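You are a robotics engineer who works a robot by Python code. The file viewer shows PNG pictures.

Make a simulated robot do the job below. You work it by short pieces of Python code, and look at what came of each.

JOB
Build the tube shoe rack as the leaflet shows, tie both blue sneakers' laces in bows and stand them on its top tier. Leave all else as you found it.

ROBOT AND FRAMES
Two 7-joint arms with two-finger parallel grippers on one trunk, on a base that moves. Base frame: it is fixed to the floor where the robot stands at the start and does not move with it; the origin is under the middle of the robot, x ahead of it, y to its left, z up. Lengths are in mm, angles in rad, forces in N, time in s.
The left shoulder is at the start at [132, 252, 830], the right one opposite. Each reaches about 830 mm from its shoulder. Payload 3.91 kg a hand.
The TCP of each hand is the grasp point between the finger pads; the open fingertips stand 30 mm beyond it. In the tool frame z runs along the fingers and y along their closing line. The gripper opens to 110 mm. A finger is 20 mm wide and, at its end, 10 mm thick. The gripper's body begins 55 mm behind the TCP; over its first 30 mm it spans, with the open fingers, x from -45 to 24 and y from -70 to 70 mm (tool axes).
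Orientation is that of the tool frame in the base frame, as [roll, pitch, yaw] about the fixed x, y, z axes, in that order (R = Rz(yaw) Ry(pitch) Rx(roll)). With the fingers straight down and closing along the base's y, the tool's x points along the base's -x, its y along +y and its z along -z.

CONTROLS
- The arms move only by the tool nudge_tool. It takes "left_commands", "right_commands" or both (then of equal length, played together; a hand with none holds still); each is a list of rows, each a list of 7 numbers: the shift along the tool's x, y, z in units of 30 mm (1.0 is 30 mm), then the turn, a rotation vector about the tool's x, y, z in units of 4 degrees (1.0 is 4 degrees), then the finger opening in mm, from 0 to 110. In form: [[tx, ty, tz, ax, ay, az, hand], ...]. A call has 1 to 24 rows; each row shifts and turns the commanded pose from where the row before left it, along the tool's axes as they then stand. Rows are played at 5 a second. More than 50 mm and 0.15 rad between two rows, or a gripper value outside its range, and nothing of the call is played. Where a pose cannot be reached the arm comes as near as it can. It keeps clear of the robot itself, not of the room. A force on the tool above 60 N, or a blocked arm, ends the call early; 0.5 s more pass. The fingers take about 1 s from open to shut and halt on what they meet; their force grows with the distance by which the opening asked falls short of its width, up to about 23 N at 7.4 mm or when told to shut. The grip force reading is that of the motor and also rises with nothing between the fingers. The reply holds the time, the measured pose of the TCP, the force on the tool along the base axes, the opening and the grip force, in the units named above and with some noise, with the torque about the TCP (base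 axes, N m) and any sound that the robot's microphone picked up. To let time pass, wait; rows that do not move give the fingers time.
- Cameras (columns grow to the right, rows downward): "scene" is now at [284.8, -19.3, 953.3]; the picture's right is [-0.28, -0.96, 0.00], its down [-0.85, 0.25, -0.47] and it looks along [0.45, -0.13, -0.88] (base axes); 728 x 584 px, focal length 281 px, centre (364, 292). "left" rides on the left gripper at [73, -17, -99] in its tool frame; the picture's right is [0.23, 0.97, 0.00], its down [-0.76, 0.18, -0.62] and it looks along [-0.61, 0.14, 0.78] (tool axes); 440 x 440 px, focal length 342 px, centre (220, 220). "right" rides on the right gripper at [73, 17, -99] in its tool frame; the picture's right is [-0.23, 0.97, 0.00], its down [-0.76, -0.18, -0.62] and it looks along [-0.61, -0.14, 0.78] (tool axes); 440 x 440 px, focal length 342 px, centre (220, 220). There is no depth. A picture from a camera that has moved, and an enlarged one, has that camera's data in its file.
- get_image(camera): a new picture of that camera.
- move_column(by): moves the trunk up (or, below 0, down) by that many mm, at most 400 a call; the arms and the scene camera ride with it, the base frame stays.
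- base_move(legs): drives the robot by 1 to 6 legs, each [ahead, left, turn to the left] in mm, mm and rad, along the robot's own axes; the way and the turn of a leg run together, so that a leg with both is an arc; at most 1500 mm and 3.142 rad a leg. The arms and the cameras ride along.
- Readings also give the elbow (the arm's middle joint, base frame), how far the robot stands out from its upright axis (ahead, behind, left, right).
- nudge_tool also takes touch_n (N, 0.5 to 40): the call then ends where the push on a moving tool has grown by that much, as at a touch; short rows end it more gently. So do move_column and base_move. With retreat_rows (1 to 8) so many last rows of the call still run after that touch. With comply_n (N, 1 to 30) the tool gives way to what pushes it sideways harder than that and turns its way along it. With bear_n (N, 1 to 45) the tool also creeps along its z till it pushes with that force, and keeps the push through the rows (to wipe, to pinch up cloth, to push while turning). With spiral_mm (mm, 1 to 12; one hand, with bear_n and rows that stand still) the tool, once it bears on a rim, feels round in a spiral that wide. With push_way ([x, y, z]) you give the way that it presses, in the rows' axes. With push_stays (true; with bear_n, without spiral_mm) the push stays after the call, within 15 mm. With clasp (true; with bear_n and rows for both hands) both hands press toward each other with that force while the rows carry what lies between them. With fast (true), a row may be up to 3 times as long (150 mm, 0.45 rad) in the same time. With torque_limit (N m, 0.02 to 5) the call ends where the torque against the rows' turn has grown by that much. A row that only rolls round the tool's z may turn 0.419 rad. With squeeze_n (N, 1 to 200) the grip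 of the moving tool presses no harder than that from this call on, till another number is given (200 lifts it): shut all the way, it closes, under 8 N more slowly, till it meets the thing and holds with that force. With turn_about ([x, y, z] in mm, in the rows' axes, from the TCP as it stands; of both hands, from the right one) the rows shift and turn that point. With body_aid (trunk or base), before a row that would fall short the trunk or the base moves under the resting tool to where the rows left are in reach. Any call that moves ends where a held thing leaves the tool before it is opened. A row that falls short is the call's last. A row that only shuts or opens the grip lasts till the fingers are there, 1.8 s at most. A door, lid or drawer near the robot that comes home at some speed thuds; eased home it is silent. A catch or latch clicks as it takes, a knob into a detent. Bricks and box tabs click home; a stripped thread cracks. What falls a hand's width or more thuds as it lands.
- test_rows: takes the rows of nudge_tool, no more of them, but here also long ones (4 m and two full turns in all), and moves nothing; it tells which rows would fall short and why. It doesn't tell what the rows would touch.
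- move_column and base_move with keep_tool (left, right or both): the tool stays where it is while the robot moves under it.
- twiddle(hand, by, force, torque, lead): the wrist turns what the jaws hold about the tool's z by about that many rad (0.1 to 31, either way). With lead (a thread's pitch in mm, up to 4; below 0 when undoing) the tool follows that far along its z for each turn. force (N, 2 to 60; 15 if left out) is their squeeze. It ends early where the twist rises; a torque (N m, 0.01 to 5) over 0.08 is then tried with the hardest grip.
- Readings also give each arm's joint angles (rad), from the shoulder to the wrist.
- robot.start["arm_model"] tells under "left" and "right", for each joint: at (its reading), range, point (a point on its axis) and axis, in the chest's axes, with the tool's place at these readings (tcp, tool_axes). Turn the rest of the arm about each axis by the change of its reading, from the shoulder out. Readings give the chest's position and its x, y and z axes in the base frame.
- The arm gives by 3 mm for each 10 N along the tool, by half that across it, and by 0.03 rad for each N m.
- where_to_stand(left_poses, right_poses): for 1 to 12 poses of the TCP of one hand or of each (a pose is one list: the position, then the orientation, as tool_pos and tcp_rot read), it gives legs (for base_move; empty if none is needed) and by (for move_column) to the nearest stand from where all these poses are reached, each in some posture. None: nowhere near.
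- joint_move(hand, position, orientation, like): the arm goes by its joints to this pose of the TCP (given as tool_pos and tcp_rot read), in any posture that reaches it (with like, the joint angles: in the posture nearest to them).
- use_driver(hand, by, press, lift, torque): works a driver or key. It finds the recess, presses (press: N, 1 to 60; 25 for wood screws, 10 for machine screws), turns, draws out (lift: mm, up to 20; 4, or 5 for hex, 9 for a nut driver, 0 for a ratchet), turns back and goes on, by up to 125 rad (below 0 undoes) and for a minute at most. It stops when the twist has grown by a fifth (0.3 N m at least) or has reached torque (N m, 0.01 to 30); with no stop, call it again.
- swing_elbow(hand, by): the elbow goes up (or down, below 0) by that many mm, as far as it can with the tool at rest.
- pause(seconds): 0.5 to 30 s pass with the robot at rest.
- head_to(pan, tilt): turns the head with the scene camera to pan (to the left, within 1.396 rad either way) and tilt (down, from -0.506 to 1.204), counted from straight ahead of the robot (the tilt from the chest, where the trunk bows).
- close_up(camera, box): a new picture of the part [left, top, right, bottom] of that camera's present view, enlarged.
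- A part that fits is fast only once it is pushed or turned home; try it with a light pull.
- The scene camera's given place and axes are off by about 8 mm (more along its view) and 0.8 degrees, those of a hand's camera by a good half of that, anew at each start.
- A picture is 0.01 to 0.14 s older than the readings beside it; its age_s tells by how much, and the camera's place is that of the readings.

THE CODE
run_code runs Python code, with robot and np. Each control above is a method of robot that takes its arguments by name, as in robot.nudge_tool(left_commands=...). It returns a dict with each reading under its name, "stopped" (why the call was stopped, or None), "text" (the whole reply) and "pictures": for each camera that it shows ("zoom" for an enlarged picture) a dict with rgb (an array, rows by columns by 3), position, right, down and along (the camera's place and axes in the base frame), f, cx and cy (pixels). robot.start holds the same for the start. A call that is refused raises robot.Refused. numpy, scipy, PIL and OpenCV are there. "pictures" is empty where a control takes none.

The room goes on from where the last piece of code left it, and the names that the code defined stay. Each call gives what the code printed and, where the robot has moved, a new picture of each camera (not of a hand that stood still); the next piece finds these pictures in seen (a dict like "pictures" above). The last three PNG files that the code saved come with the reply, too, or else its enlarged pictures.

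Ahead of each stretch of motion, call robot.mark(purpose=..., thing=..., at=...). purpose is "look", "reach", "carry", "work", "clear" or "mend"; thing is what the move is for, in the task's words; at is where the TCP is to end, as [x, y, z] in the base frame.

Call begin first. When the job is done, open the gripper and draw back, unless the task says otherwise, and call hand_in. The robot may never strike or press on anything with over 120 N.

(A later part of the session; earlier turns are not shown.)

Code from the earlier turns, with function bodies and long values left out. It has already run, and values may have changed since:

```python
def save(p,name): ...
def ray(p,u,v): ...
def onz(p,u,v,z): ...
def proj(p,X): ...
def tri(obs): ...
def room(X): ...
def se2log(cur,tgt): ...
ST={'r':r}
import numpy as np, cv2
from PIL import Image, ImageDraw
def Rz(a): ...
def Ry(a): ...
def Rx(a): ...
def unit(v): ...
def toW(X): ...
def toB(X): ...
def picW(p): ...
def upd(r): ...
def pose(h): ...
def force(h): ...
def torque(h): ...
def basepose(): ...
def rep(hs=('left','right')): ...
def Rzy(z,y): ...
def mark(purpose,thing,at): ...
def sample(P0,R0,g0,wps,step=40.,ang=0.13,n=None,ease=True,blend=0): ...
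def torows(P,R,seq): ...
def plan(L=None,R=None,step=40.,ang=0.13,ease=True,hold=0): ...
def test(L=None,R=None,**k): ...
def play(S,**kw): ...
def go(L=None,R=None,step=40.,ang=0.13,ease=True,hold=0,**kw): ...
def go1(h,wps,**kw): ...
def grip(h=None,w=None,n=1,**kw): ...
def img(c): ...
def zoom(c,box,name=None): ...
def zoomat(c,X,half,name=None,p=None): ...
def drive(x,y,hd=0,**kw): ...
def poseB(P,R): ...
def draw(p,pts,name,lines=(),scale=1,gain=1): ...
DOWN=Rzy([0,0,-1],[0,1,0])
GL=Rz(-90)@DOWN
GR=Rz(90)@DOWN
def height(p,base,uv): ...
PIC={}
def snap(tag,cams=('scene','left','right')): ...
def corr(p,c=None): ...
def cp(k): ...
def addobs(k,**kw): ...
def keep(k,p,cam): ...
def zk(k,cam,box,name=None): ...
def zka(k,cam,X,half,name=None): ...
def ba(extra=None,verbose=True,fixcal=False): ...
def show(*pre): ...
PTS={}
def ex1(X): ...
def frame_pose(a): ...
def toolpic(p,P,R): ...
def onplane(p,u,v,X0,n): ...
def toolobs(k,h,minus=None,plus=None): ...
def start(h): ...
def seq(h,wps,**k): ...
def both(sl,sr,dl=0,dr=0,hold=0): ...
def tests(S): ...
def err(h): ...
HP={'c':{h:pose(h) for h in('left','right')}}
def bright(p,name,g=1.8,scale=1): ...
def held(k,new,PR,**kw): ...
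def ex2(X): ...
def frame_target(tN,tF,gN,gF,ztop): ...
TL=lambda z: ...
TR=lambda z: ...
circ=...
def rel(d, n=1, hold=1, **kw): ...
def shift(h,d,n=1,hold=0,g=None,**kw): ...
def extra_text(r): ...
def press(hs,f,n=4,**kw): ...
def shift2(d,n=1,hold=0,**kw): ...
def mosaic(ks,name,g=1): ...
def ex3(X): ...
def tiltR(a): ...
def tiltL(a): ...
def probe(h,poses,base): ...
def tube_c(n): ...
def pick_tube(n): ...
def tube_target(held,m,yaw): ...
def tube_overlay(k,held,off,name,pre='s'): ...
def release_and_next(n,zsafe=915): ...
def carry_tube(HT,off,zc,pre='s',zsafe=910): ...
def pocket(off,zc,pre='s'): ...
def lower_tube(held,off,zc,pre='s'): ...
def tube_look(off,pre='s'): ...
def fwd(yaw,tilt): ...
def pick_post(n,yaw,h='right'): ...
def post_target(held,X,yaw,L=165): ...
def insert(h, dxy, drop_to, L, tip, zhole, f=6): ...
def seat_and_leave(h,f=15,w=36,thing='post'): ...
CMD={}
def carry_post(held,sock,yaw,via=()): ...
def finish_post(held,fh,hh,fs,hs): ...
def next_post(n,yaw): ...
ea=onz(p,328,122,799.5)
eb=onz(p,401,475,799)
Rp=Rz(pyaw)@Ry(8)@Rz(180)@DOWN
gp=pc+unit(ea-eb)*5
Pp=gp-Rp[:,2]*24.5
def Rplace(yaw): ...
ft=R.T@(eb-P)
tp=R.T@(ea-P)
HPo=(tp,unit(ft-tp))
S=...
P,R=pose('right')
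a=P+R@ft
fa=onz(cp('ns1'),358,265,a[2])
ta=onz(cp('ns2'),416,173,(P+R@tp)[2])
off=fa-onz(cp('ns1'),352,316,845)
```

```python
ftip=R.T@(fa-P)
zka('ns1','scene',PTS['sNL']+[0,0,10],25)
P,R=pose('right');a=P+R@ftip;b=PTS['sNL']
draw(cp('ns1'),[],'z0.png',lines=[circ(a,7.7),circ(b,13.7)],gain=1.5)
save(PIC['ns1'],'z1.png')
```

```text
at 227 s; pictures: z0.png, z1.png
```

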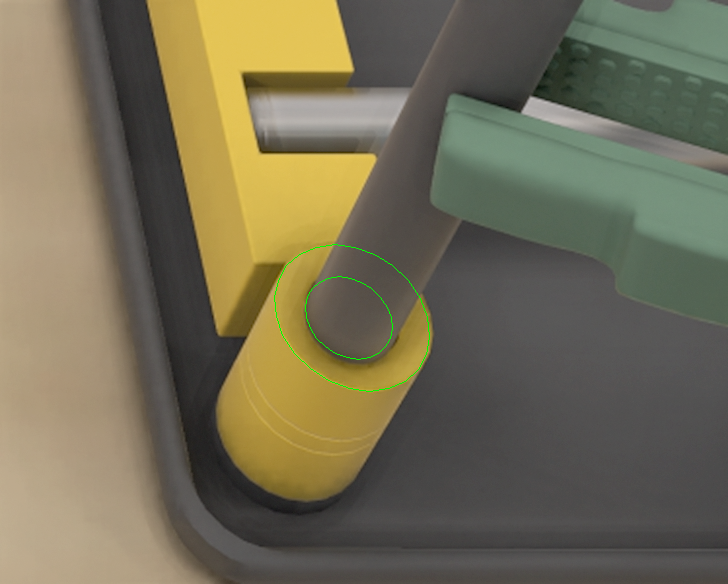

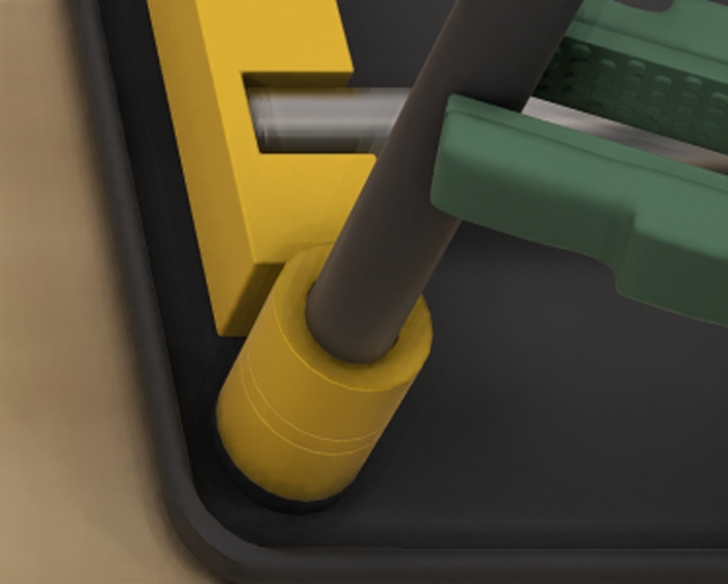

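```python
r=shift('right',[0,0,-25],n=7,touch_n=6);rep('right')
P,R=pose('right');print(P+R@ftip)
zka('ns2','scene',PTS['sNL']+[0,0,60],50,'z0.png');
```

```text
STOPPED: stopped in row 2 (right hand): the force on the tool changed by as much as was asked; the commanded pose now lies on the row's line, as far along as the tool got
right P [704.  -84.1 933.2] z [0.418, 0.896, -0.147] y [0.906, -0.423, -0.002] F [-0.   0.9  1. ] T [0.03, -0.03, 0.0] w 14.6 gf 23.1 q [0.94, 1.26, -1.57, 1.91, 0.42, 0.54, -2.67]
t 228.4 stopped stopped in row 2 (right hand): the force on the tool changed by as much as was asked; the commanded pose now lies on the row's line, as far along as the tool got []
[716.5 -60.7 843.9]
at 228 s; pictures: scene, z0.png
```

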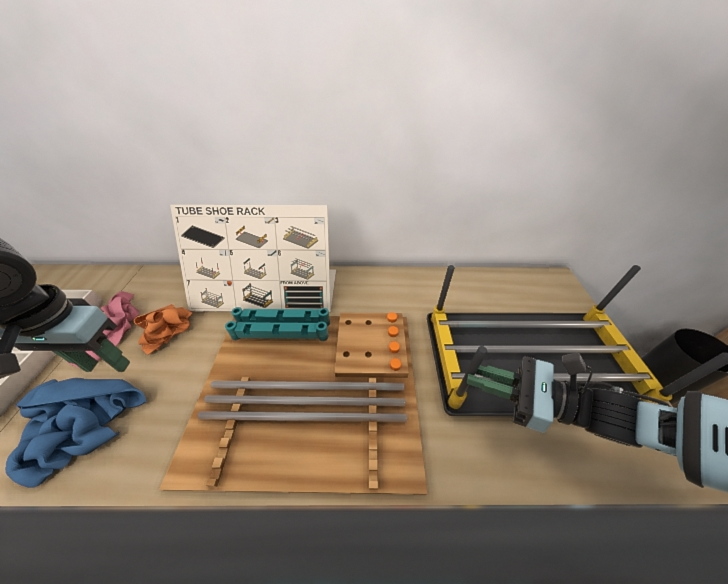

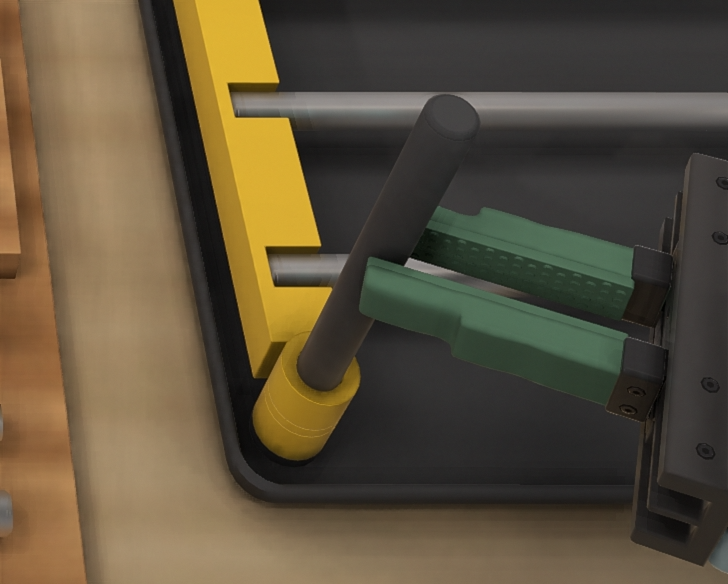

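```python
P,R=pose('right');pw=[float(x) for x in R.T@np.array([0,0,-1.])]
r=shift('right',[0,0,0],n=3,bear_n=8,spiral_mm=2.5,push_way=pw);rep('right');extra_text(r)
P,R=pose('right');print(P+R@ftip)
zka('ns2','scene',PTS['sNL']+[0,0,60],50,'z0.png');
```

```text
STOPPED: stopped in row 3 (right hand): it sank and bears again, or is held from two sides; the commanded pose is now the measured one
right P [706.1 -87.1 910.5] z [0.415, 0.9, -0.131] y [0.908, -0.42, -0.003] F [ 0.3 -0.7 -1.6] T [0.02, 0.01, 0.01] w 14.6 gf 23.1 q [0.88, 1.21, -1.55, 1.82, 0.41, 0.6, -2.69]
t 235.3 stopped stopped in row 3 (right hand): it sank and bears again, or is held from two sides; the commanded pose is now the measured one []
  > the right tool went since the first touch: [-3.6, 2.0, -22.2]
  > stopped in row 3 (right hand): it sank and bears again, or is held from two sides; the commanded pose is now the measured one
[718.9 -62.4 821.6]
at 235 s; pictures: scene, right, z0.png
```

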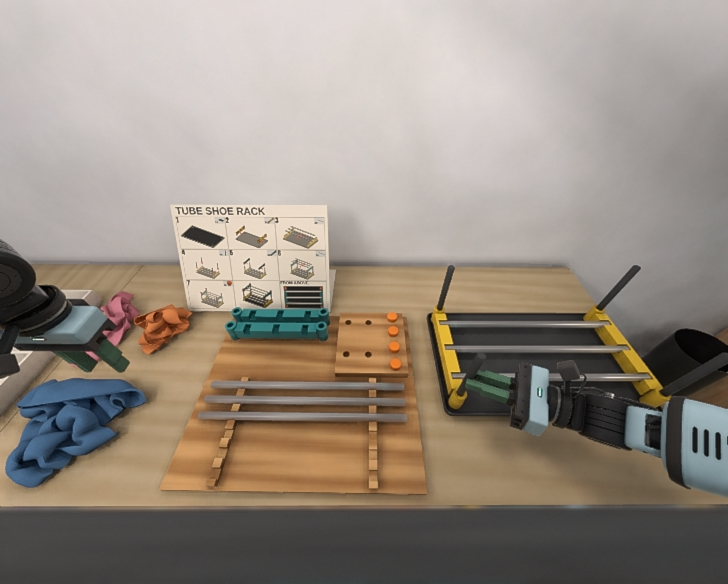

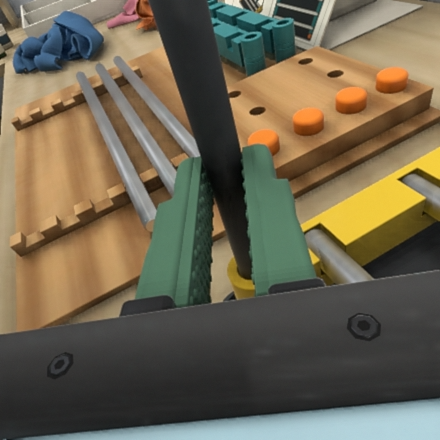

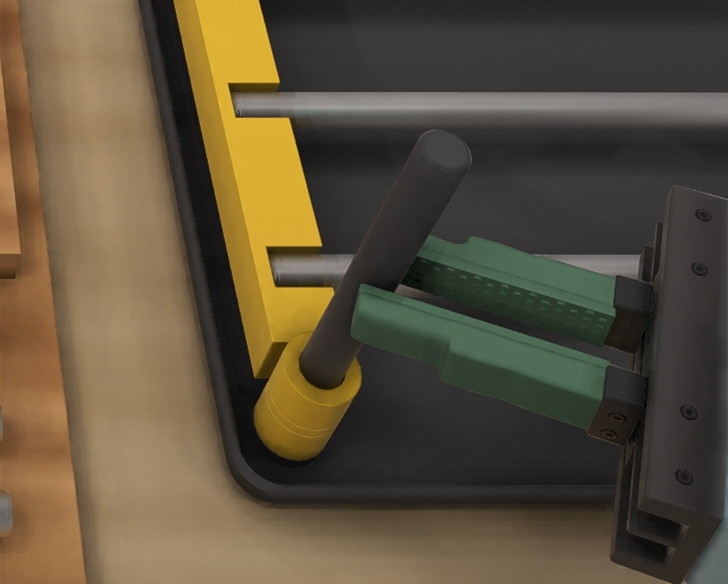

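```python
mark('clear','post',[680,-110,1050])
grip('right',40);CMD['right']=None
P,R=pose('right')
S=plan(R=[(P-R[:,2]*35+[0,0,10],R,40),([700,-120,1010],Rz(55)@Ry(-45)@Rz(180)@DOWN,40),([740,-90,1060],Rz(170)@DOWN,37),([800,-20,1050],GR,37)],ang=0.14,hold=1)
if tests(S): play(S);rep('right')
X,e=tri([(cp('b1'),291,175),(cp('as'),394,126)]);print('leaflet top right',X,e)
print('leaflet bottom',onz(cp('as1'),200,219,785),onz(cp('cs2'),30,260,785))
```

```text
every row is in reach
right P [ 802.2  -21.3 1052. ] z [-0.002, 0.004, -1.0] y [-1.0, -0.008, 0.002] F [ 0.3 -1.3  0.8] T [-0.0, 0.01, 0.0] w 37.2 gf 0.0 q [2.09, 0.57, -2.05, 1.75, -1.33, 1.25, 2.64]
t 242.8 stopped None []
leaflet top right [1138.3  243.7 1046.5] [0.3, 0.3]
leaflet bottom [990.3 458.5 785. ] [973.5 265.7 785. ]
at 243 s; pictures: scene, right
```

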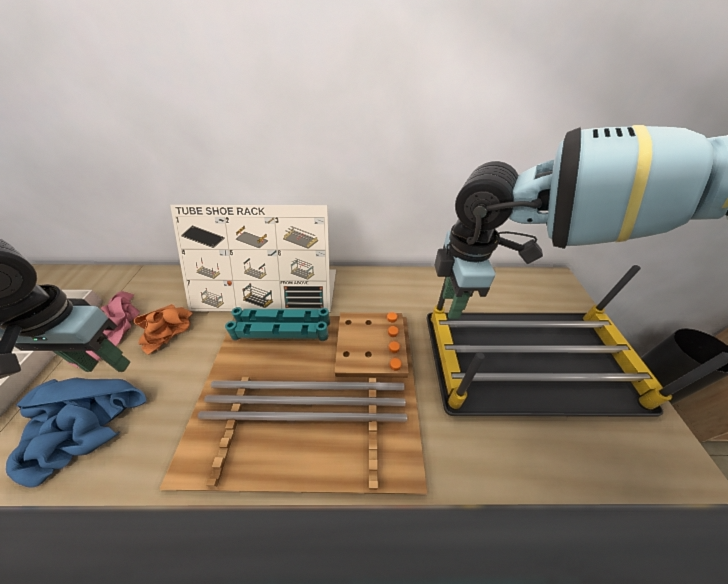

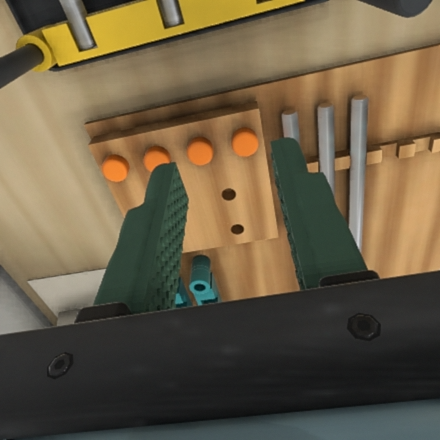

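```python
def jmove(h,P,R,like=None):
    b=poseB(P,R);a=dict(hand=h,position=b[:3],orientation=b[3:])
    if like is not None: a['like']=[float(x) for x in like]
    r=upd(robot.joint_move(**a));CMD[h]=None
    if r['stopped']: print('STOPPED',r['stopped'])
    return r
c1,yaw1=frame_pose('T1');c2,yaw2=frame_pose('T2');print(c1,yaw1,c2,yaw2)
mark('reach','teal side frames',c1)
jmove('right',[810,70,1040],GR,[1.6,0.33,-1.39,1.64,1.43,-1.7,-0.29]);rep('right')
zk('rs1','scene',[420,250,728,420],'z0.png')
drive(345,420,0);CMD={}
sr=seq('right',[([c1[0]-5,c1[1]-5,960],Rz(yaw1)@GR,37),([c1[0],c1[1],885],Rz(yaw1)@GR,37)],step=35)
sl=seq('left',[([780,720,1030],GL,37)])
S=both(sl,sr,hold=2)
if tests(S):
    play(S);rep();err('right');snap('s')
    def frame_overlay(k,c,name): draw(cp(k),[],name,lines=[[c+[s*13.7+y*0.007,y,-6.5] for y in(-104,104)] for s in(-1,1)]+[[c+[-13.7+y*0.007,y,-6.5],c+[8.4+y*0.007,y,-6.5]] for y in(-83.5,-66.5,-8.5,8.5,66.5,83.5)],scale=2)
    frame_overlay('sr',c1,'z1.png')
```

```text
[896.8 372.5 840.6] -0.4537393391043736 [944.3 372.1 840.7] -0.49079337123818334
right P [ 809.7   70.5 1040.9] z [0.005, 0.002, -1.0] y [-1.0, 0.001, -0.005] F [-0.2  0.6 -0.4] T [0.01, 0.02, 0.03] w 37.2 gf 0.1 q [1.64, 0.39, -1.46, 1.6, 1.46, -1.63, -0.36]
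t 248.0 stopped None []
base [339.6 421.8] 0.26 None [528.0, 280.0, 648.0, 414.0]
every row is in reach
left P [ 781.2  718.  1030.2] z [0.003, 0.004, -1.0] y [1.0, 0.002, 0.003] F [ 0.3  0.1 -0.2] T [-0.0, 0.01, -0.01] w 37.6 gf 0.1 q [1.39, 0.96, -1.19, 1.88, 1.39, -1.71, -0.71]
right P [895.2 369.3 884.8] z [-0.002, 0.0, -1.0] y [-1.0, 0.006, 0.002] F [ 0.4  0.1 -0.1] T [-0.01, -0.02, 0.0] w 37.2 gf 0.1 q [1.44, 0.11, -1.56, 0.95, 1.33, -1.37, -0.7]
t 254.8 stopped None []
right err [-1.6 -3.2 -0.2] mrad [0.  1.6 2. ]
at 255 s; pictures: scene, right, left, z0.png, z1.png
```

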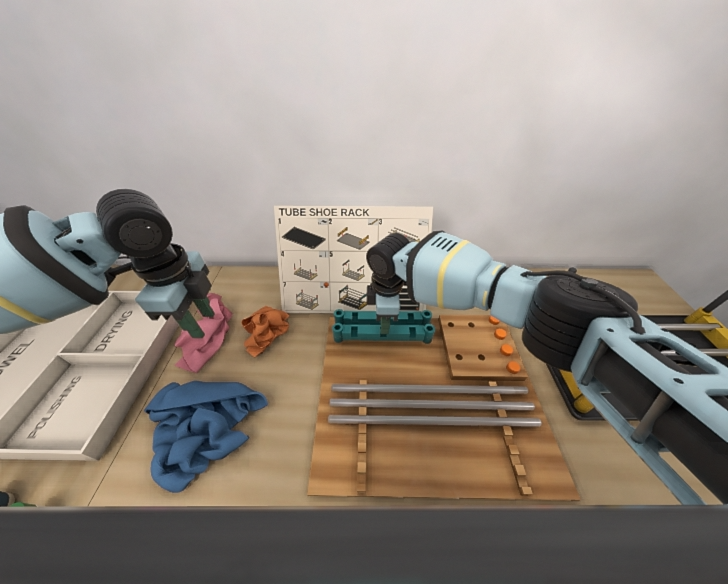

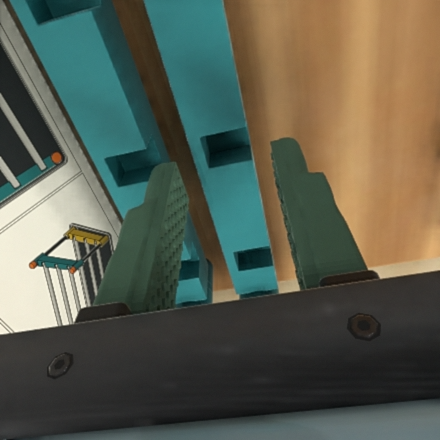

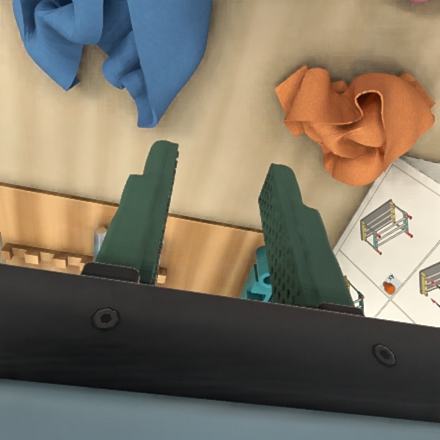

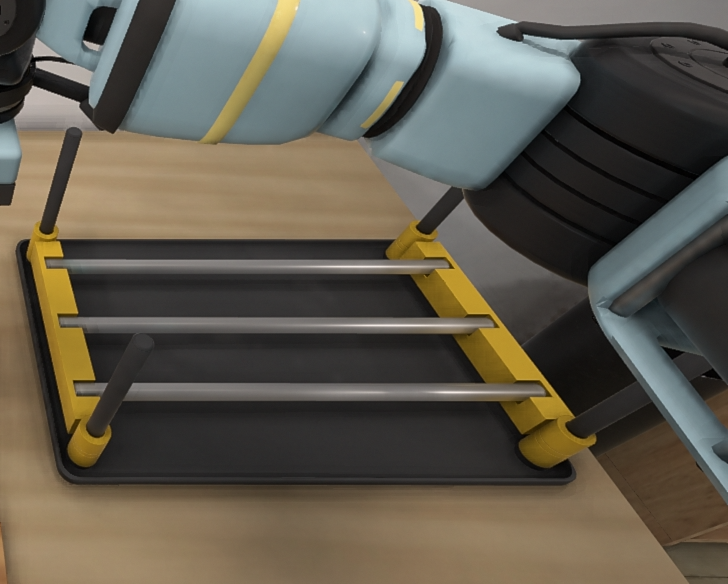

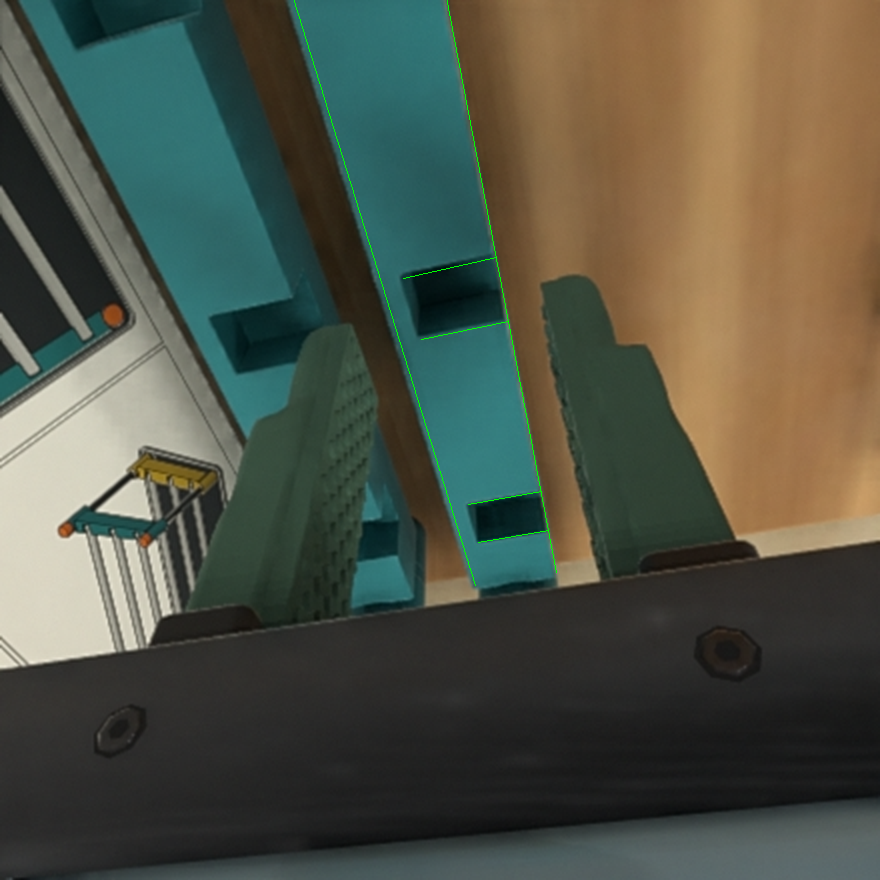

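```python
CMD['right']=None
r=go(R=[([c1[0]+.3,c1[1],860],Rz(yaw1)@GR,37),([c1[0]+.3,c1[1],c1[2]-3],None,37)],step=20,touch_n=8)
if not r['stopped']:
    grip('right',0);rep('right');HP['gr']=pose('right');P,R=pose('right')
    print('in hand',R.T@(PTS['T1R']-P),R.T@(PTS['T1L']-P))
    mark('carry','teal side frame',[780,40,1070]);CMD['right']=None
    S=plan(R=[(P+[0,0,60],R,0),([830,330,1020],Rz(75)@DOWN,0),([790,180,1070],Rz(30)@DOWN,0),([780,60,1075],DOWN,0)])
    if tests(S):
        play(S);drive(345,210,0);CMD={}
        mark('reach','second teal side frame',c2)
        S=plan(L=[([c2[0]-15,c2[1]+20,960],Rz(yaw2)@GL,37),([c2[0],c2[1],885],Rz(yaw2)@GL,37)],step=35,hold=2)
        if tests({'left':S['left']+[(c2-[0,0,3],Rz(yaw2)@GL,37)]}):
            play(S);rep();err('left');snap('t');frame_overlay('tl',c2,'z1.png')
```

```text
right P [896.7 373.2 835.6] z [-0.002, 0.0, -1.0] y [-1.0, 0.006, 0.002] F [-0.6 -0.8  0.2] T [0.03, 0.03, 0.01] w 27.7 gf 22.9 q [1.36, 0.03, -1.56, 0.76, 1.3, -1.29, -0.78]
t 257.8 stopped None []
in hand [119.    0.1  -5. ] [-117.5   -0.3   -5. ]
every row is in reach
base [349.3 207.9] 0.6 None [495.0, 280.0, 585.0, 611.0]
every row is in reach
left P [944.2 373.1 883.6] z [-0.003, 0.003, -1.0] y [1.0, -0.009, -0.003] F [-0.2 -0.4 -0.6] T [0.04, 0.01, 0.01] w 37.6 gf 0.1 q [1.36, 0.21, -1.3, 0.78, 1.17, -1.44, -1.04]
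right P [ 788.6 -150.1 1078.2] z [0.001, -0.001, -1.0] y [-0.002, 1.0, -0.001] F [ 0.4 -0.1 -1.9] T [0.01, 0.02, 0.0] w 27.7 gf 23.0 q [1.58, 1.12, -1.3, 1.84, 1.53, -1.7, 0.72]
t 266.4 stopped None []
left err [-0.1  0.9 -1.4] mrad [ 3.   2.6 -0.7]
at 266 s; pictures: scene, right, left, z1.png
```

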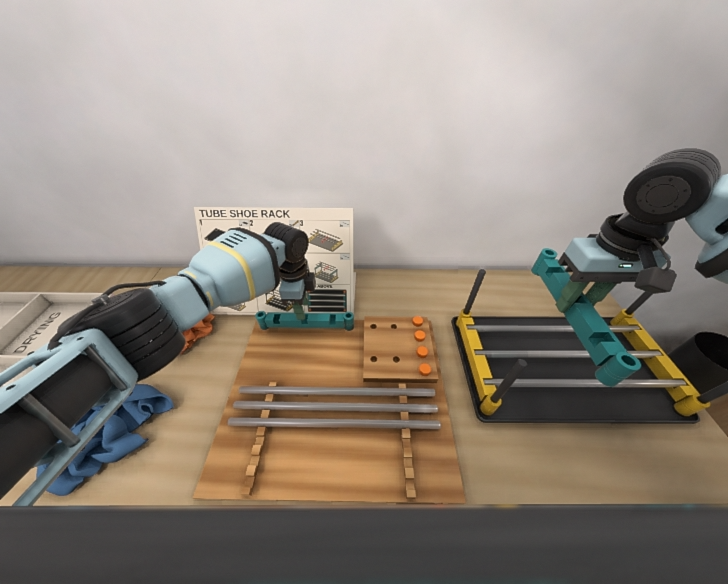

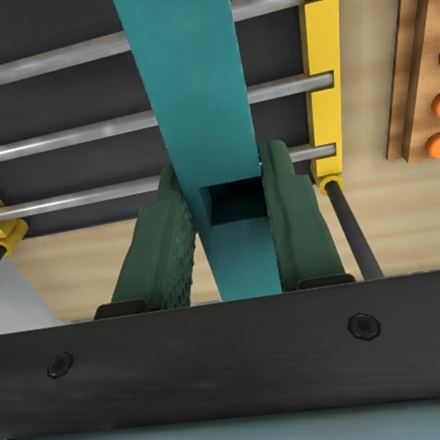

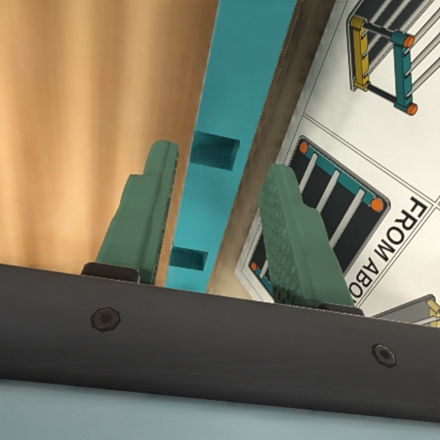

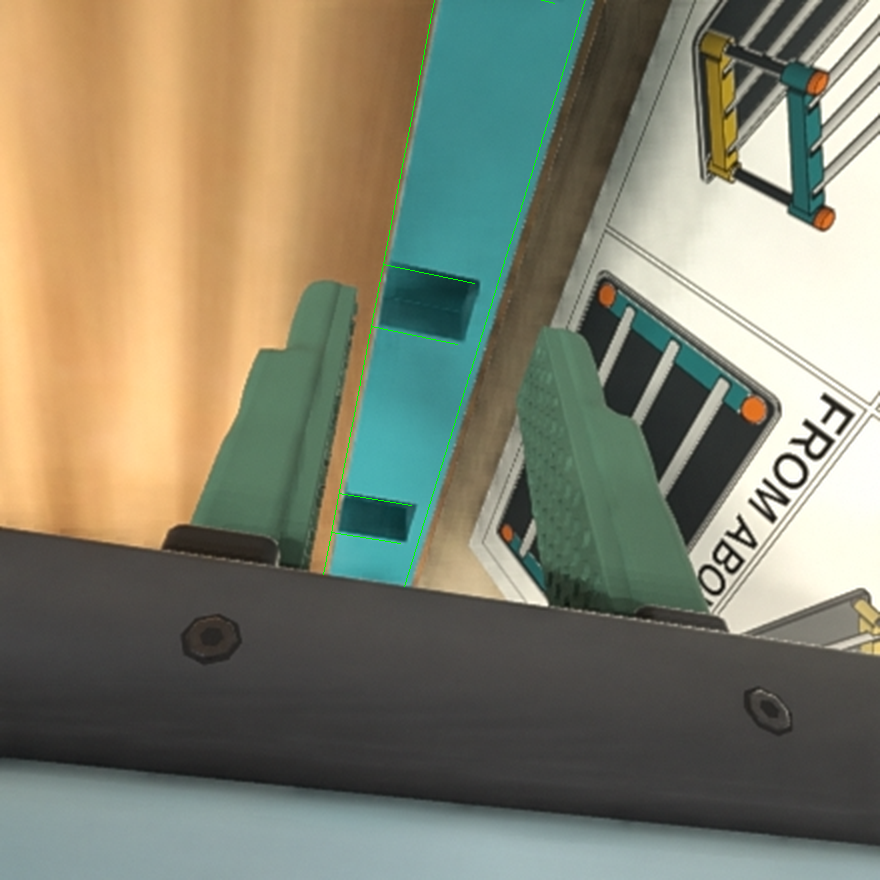

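```python
zk('ts1','scene',[440,260,600,420]);zk('ts2','scene',[520,240,680,400]);HP['t']={h:pose(h) for h in('left','right')}
CMD['left']=None
r=go(L=[([c2[0]+1,c2[1],860],Rz(yaw2)@GL,37),([c2[0]+1,c2[1],c2[2]-3],None,37)],step=20,touch_n=8)
if not r['stopped']:
    grip('left',0);rep('left');HP['gl']=pose('left');P,R=pose('left')
    print('in hand',R.T@(PTS['T2L']-P),R.T@(PTS['T2R']-P))
    mark('carry','teal side frames',[780,60,1075]);CMD['left']=None
    S=plan(L=[(P+[-3,0,55],R,0),([850,420,980],Rz(-80)@DOWN,0),([790,500,1060],Rz(-30)@DOWN,0),([780,560,1075],DOWN,0)])
    if tests(S):
        play(S);drive(335,-280,0);CMD={};rep();snap('u');HP['u']={h:pose(h) for h in('left','right')}
        zk('us1','scene',[170,240,360,420]);zk('us2','scene',[380,240,570,420])
        bright(PIC['ts1'],'z0.png',1.5);bright(PIC['us1'],'z1.png',1.5);bright(PIC['us2'],'z2.png',1.5)
```

```text
left P [944.2 370.7 839.2] z [0.005, -0.006, -1.0] y [1.0, -0.005, 0.005] F [0.3 0.3 0.3] T [0.03, 0.04, 0.03] w 27.4 gf 23.2 q [1.31, 0.14, -1.29, 0.63, 1.14, -1.33, -1.11]
t 269.1 stopped None []
in hand [119.7   0.5  -2.2] [-116.8   -0.3   -0.7]
every row is in reach
base [ 337.4 -288.8] -0.03 None [487.0, 280.0, 603.0, 613.0]
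left P [ 769.2   64.9 1075.2] z [0.0, 0.001, -1.0] y [0.008, 1.0, 0.001] F [-0.3  0.5 -0.9] T [0.07, -0.04, 0.0] w 27.4 gf 23.0 q [1.34, 1.04, -0.99, 1.86, 1.44, -1.84, 0.73]
right P [ 771.1 -644.8 1078.2] z [-0.002, 0.002, -1.0] y [0.004, 1.0, 0.002] F [-0.1 -0.3 -1.9] T [0.04, -0.04, 0.01] w 27.7 gf 23.2 q [1.58, 1.12, -1.3, 1.84, 1.53, -1.7, 0.72]
t 277.5 stopped None []
at 278 s; pictures: scene, right, left, z0.png, z1.png, z2.png
```

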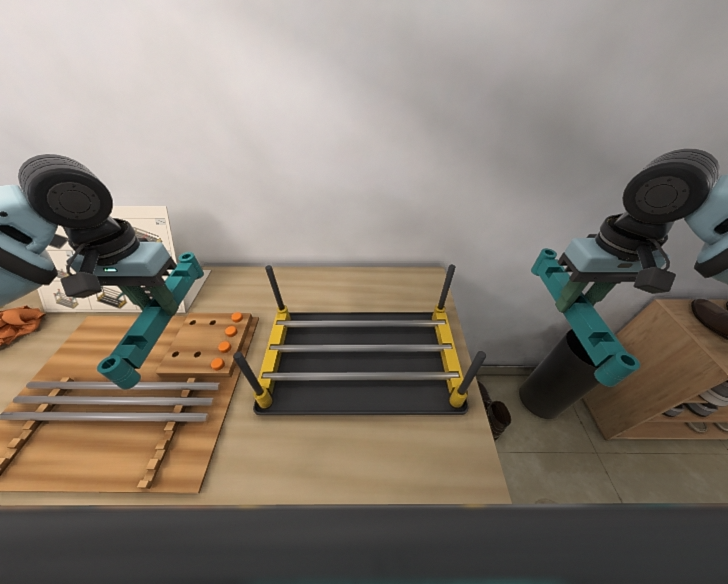

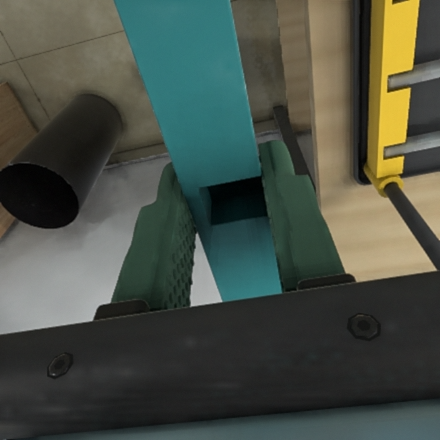

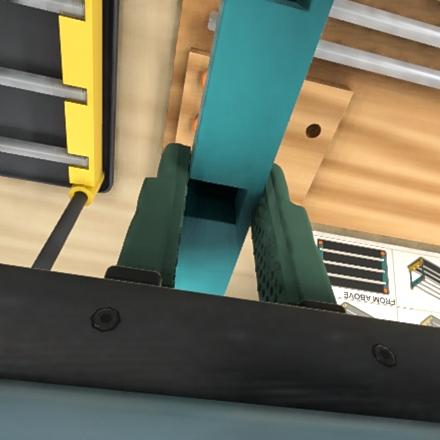

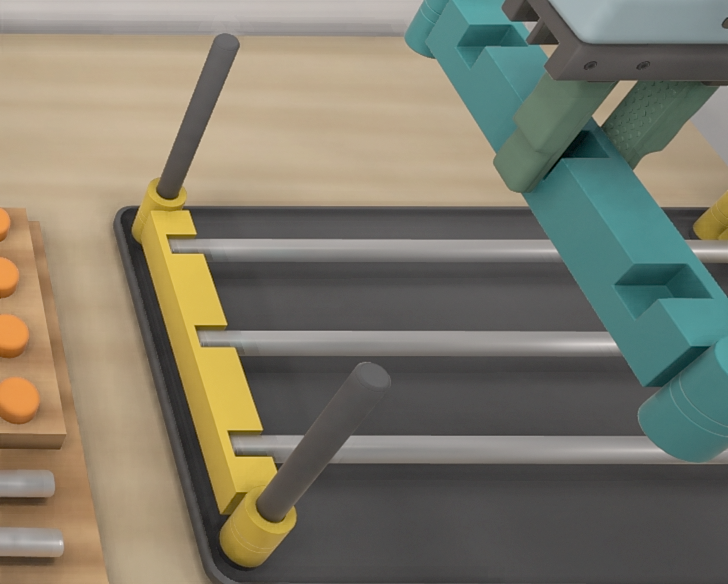

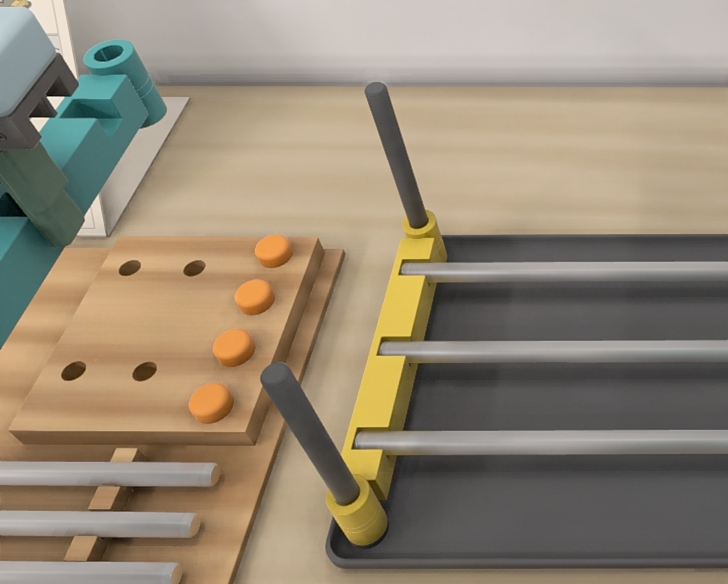

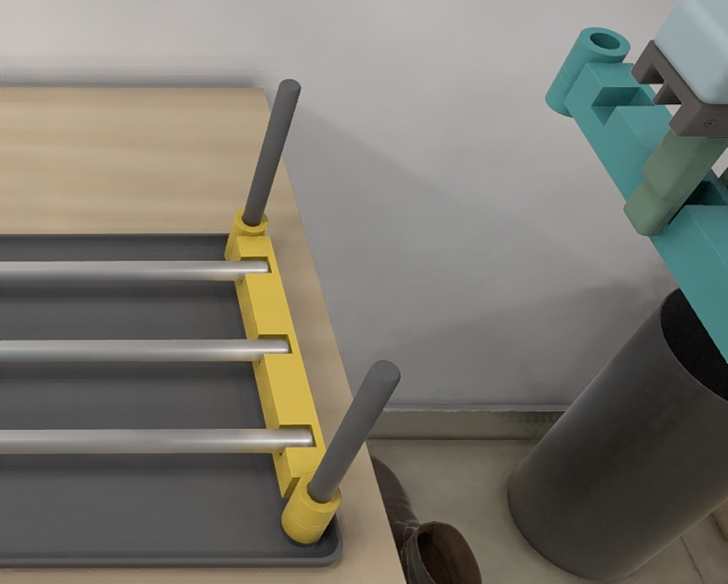

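```python
def crops(cam,pts,half,name,g=1.6,size=360):
    ims=[];out={}
    for n,X in pts.items():
        p=zka('z_'+n,cam,X,half);out[n]=p;H,W=p['rgb'].shape[:2];u,v=proj(corr(p),X)
        u0=int(min(max(u-size/2,0),W-size));v0=int(min(max(v-size/2,0),H-size))
        q=dict(p);q['rgb']=p['rgb'][v0:v0+size,u0:u0+size];q['cx']=p['cx']-u0;q['cy']=p['cy']-v0;PIC['z_'+n]=q
        im=np.clip(255*(q['rgb']/255.)**(1/g),0,255).astype(np.uint8).copy();u,v=proj(corr(q),X)
        cv2.drawMarker(im,(int(round(u)),int(round(v))),(255,0,0),cv2.MARKER_CROSS,8,1);cv2.putText(im,n,(4,16),0,.5,(255,255,0),1);ims.append(im)
    while len(ims)%2: ims.append(np.zeros_like(ims[0]))
    save(np.vstack([np.hstack(ims[i:i+2]) for i in range(0,len(ims),2)]),name)
def pick(n,u,v,size=360): return (corr(PIC['z_'+n]),u%size,v%size)
tops={'q'+e:PTS['s'+e]+[0,0,142.5] for e in('FL','FR','NL','NR')}
crops('scene',tops,25,'z0.png')
IH={'L':{'N':np.array([119.7,0,-2.0]),'F':np.array([-116.5,0,-1.0])},'R':{'N':np.array([118.9,0,-5.]),'F':np.array([-117.3,0,-5.])}}
hs={}
for e in 'FN':
    for H,h in(('L','left'),('R','right')):
        P,R=pose(h);hs['h'+e+H]=P+R@IH[H][e]
crops('scene',hs,25,'z1.png',g=1.2)
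print(tri([(cp('ts1'),226,43),(cp('us1'),376,90)]),tri([(cp('ts1'),373,376),(cp('us1'),275,375)]))
```

```text
(array([952.7, -60.2, 989.8]), [0.1, 0.1]) (array([716.6, -61.9, 991. ]), [0.6, 0.6])
at 278 s; pictures: z0.png, z1.png
```

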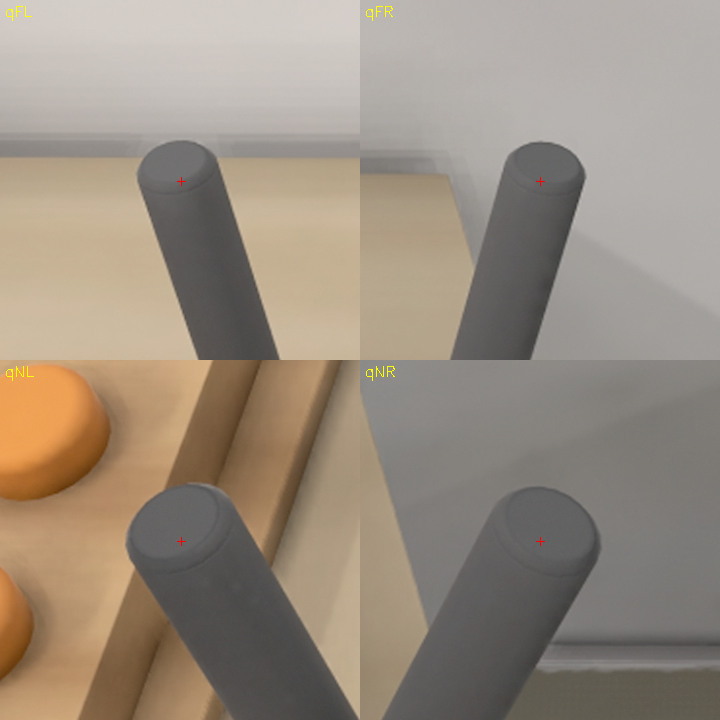

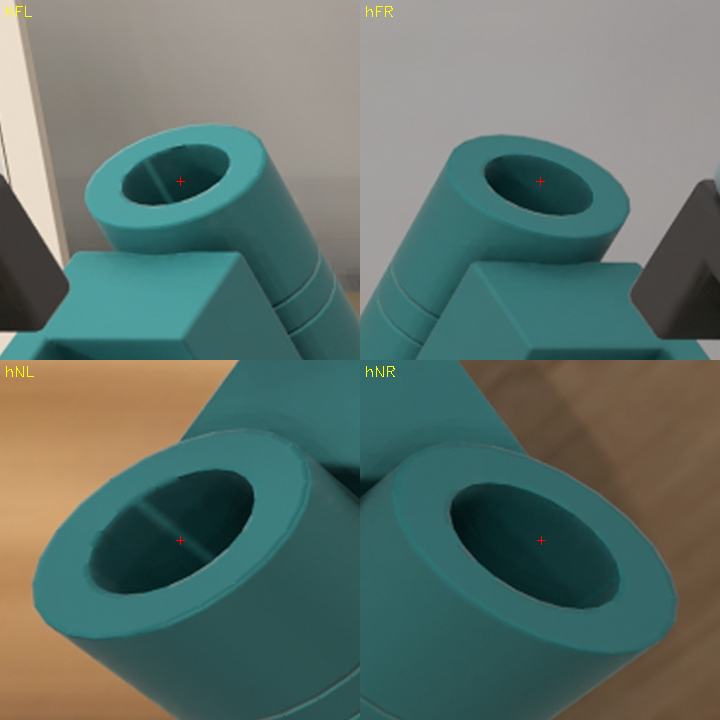

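```python
for n,uv in dict(qFL=(176,161),qFR=(546,161),qNL=(175,519),qNR=(549,523)).items():
    PTS[n]=onz(*pick(n,*uv),990.4);print(n,PTS[n])
for n,uv in dict(hFL=(176,175),hFR=(539,185),hNL=(172,531),hNR=(535,545)).items():
    h='left' if n[2]=='L' else 'right';P,R=pose(h);p,u,v=pick(n,*uv)
    X=onplane(toolpic(p,P,R),u,v,[0,0,0],[0,1,0]);print(n,X,IH[n[2]][n[1]]);IH[n[2]][n[1]]=(X+IH[n[2]][n[1]])/2
TT=lambda H,z:frame_target(IH[H]['N'],IH[H]['F'],PTS['qN'+H],PTS['qF'+H],z)
PL,RL=TT('L',990.4+50+8);PR,RR=TT('R',990.4+50+8);print(PL,PR)
S=plan(L=[(PL+[-5,10,25],RL,0),(PL,RL,0)],R=[(PR+[-5,-10,25],RR,0),(PR,RR,0)],step=30,hold=2)
def teal_look(H,name):
    h='left' if H=='L' else 'right';P,R=pose(h);s=[P+R@IH[H][e] for e in 'NF'];print(H,[a+R[:,2]*50-PTS['q'+e+H] for a,e in zip(s,'NF')])
    ims=[]
    for e,a in zip('NF',s):
        zka('v'+e+H,'scene',PTS['q'+e+H]+[0,0,15],25)
        draw(cp('v'+e+H),[],'tmp.png',lines=[circ(a,8.3),circ(a+R[:,2]*50,13.7),circ(PTS['q'+e+H]-[0,0,25],7.8)],gain=1.5);ims.append(np.array(Image.open('tmp.png'))[:,100:628])
    save(np.hstack(ims),name)
if tests(S):
    mark('carry','teal side frames',PL-[0,0,30]);play(S);rep();err('left');err('right')
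    teal_look('L','z0.png');teal_look('R','z1.png')
```

```text
qFL [954.6 -59.4 990.4]
qFR [ 956.5 -492.   990.4]
qNL [717.9 -60.5 990.4]
qNR [ 718.8 -492.8  990.4]
hFL [-116.3    0.    -2.3] [-116.5    0.    -1. ]
hFR [-117.1    0.    -4.3] [-117.3    0.    -5. ]
hNL [119.5   0.   -3.7] [119.7   0.   -2. ]
hNR [118.9   0.   -4. ] [118.9   0.   -5. ]
[ 837.9  -59.9 1046.1] [ 838.5 -492.4 1043.8]
every row is in reach
left P [ 837.1  -59.9 1046.8] z [0.003, 0.004, -1.0] y [-0.002, 1.0, 0.004] F [ 0.3 -0.6 -1.5] T [0.0, 0.0, -0.02] w 27.4 gf 22.6 q [1.48, 0.67, -1.21, 1.61, 1.36, -1.76, 0.88]
right P [ 841.6 -491.7 1042.6] z [0.003, -0.004, -1.0] y [-0.004, 1.0, -0.004] F [ 0.1  0.4 -0.6] T [0.01, -0.03, 0.0] w 27.7 gf 22.8 q [1.57, 0.66, -1.35, 1.59, 1.43, -1.68, 0.91]
t 280.4 stopped None []
left err [-0.8  0.1  0.7] mrad [ 3.6  2.1 -2.7]
right err [ 3.2  0.7 -1.2] mrad [-3.6 -3.6  0.7]
L [array([-0.3,  0.6,  8.9]), array([-1. , -0.1,  8.4])]
R [array([4.1, 0.5, 6.3]), array([2.5, 0.6, 7.2])]
at 280 s; pictures: scene, right, left, z0.png, tmp.png, z1.png
```

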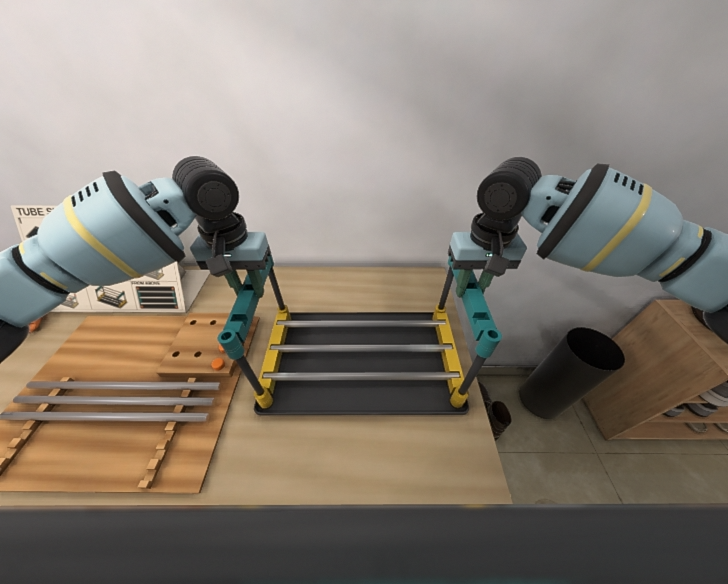

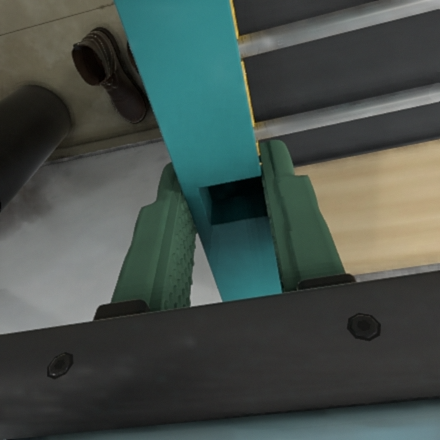

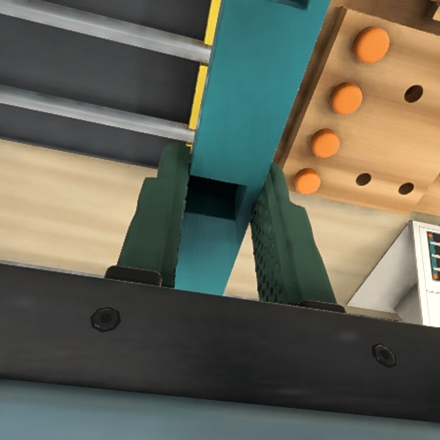

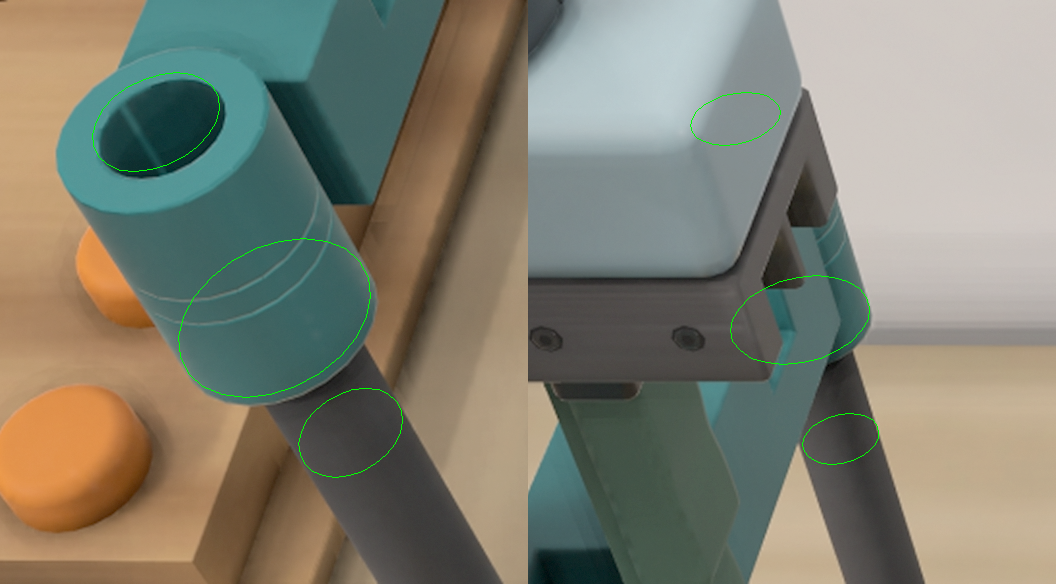

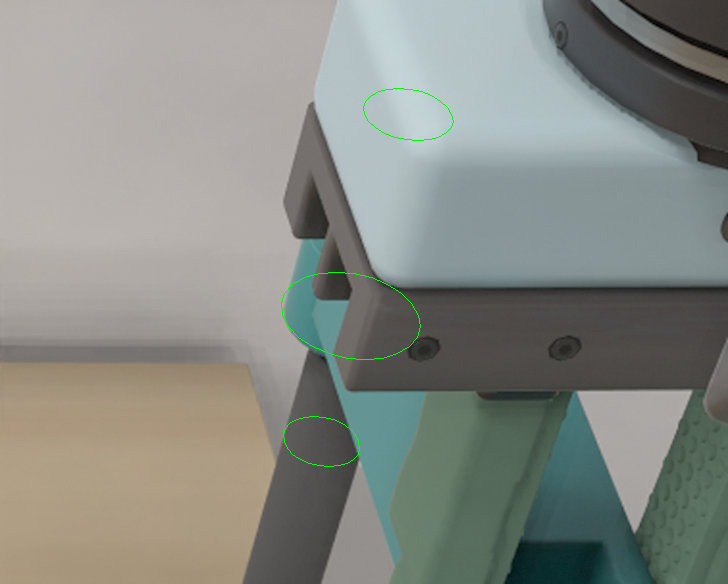

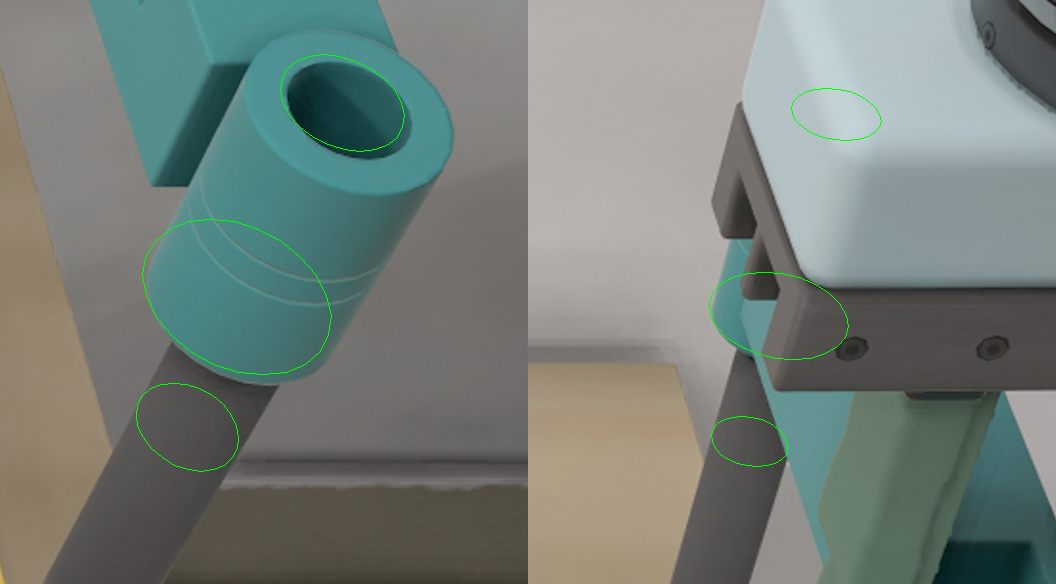

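```python
def midb(H): return (IH[H]['N']+IH[H]['F'])/2+[0,0,50]
mark('work','teal side frames onto the posts',PL-[0,0,30])
XL=insert('left',[1.4,0.3],None,27,midb('L'),990.4,f=8);rep('left')
XR=insert('right',[-2.3,0.1],None,27,midb('R'),990.4,f=8);rep('right')
```

```text
left over [ 0.9  0.9 -0.3]
left over [-0.8 -1.1 -0.9]
STOPPED: stopped in row 2 (left hand): the force on the tool changed by as much as was asked; the commanded pose now lies on the row's line, as far along as the tool got
tip [838.2 -58.1 995.4] aim [837.  -59.4] F [0.1 0.3 0.2]
left P [ 839.6  -58.3 1043.1] z [0.005, 0.004, -1.0] y [-0.002, 1.0, 0.004] F [0.1 0.3 0.2] T [-0.01, 0.0, 0.0] w 27.4 gf 22.8 q [1.47, 0.67, -1.21, 1.6, 1.35, -1.76, 0.87]
t 282.4 stopped stopped in row 2 (left hand): the force on the tool changed by as much as was asked; the commanded pose now lies on the row's line, as far along as the tool got []
left over [ 0.2  1.2 -1.7]
left over [0.3 0.1 0.5]
STOPPED: stopped in row 6 (right hand): the force on the tool changed by as much as was asked; the commanded pose now lies on the row's line, as far along as the tool got
tip [ 838.2 -490.2  970.1] aim [ 838.4 -491.8] F [0.3 0.3 0.1]
right P [ 839.  -490.  1015.5] z [0.001, -0.004, -1.0] y [-0.004, 1.0, -0.004] F [0.3 0.3 0.1] T [0.04, 0.01, -0.02] w 27.7 gf 23.3 q [1.52, 0.66, -1.37, 1.59, 1.39, -1.64, 0.9]
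t 285.5 stopped stopped in row 6 (right hand): the force on the tool changed by as much as was asked; the commanded pose now lies on the row's line, as far along as the tool got []
at 285 s; pictures: scene, right, left
```

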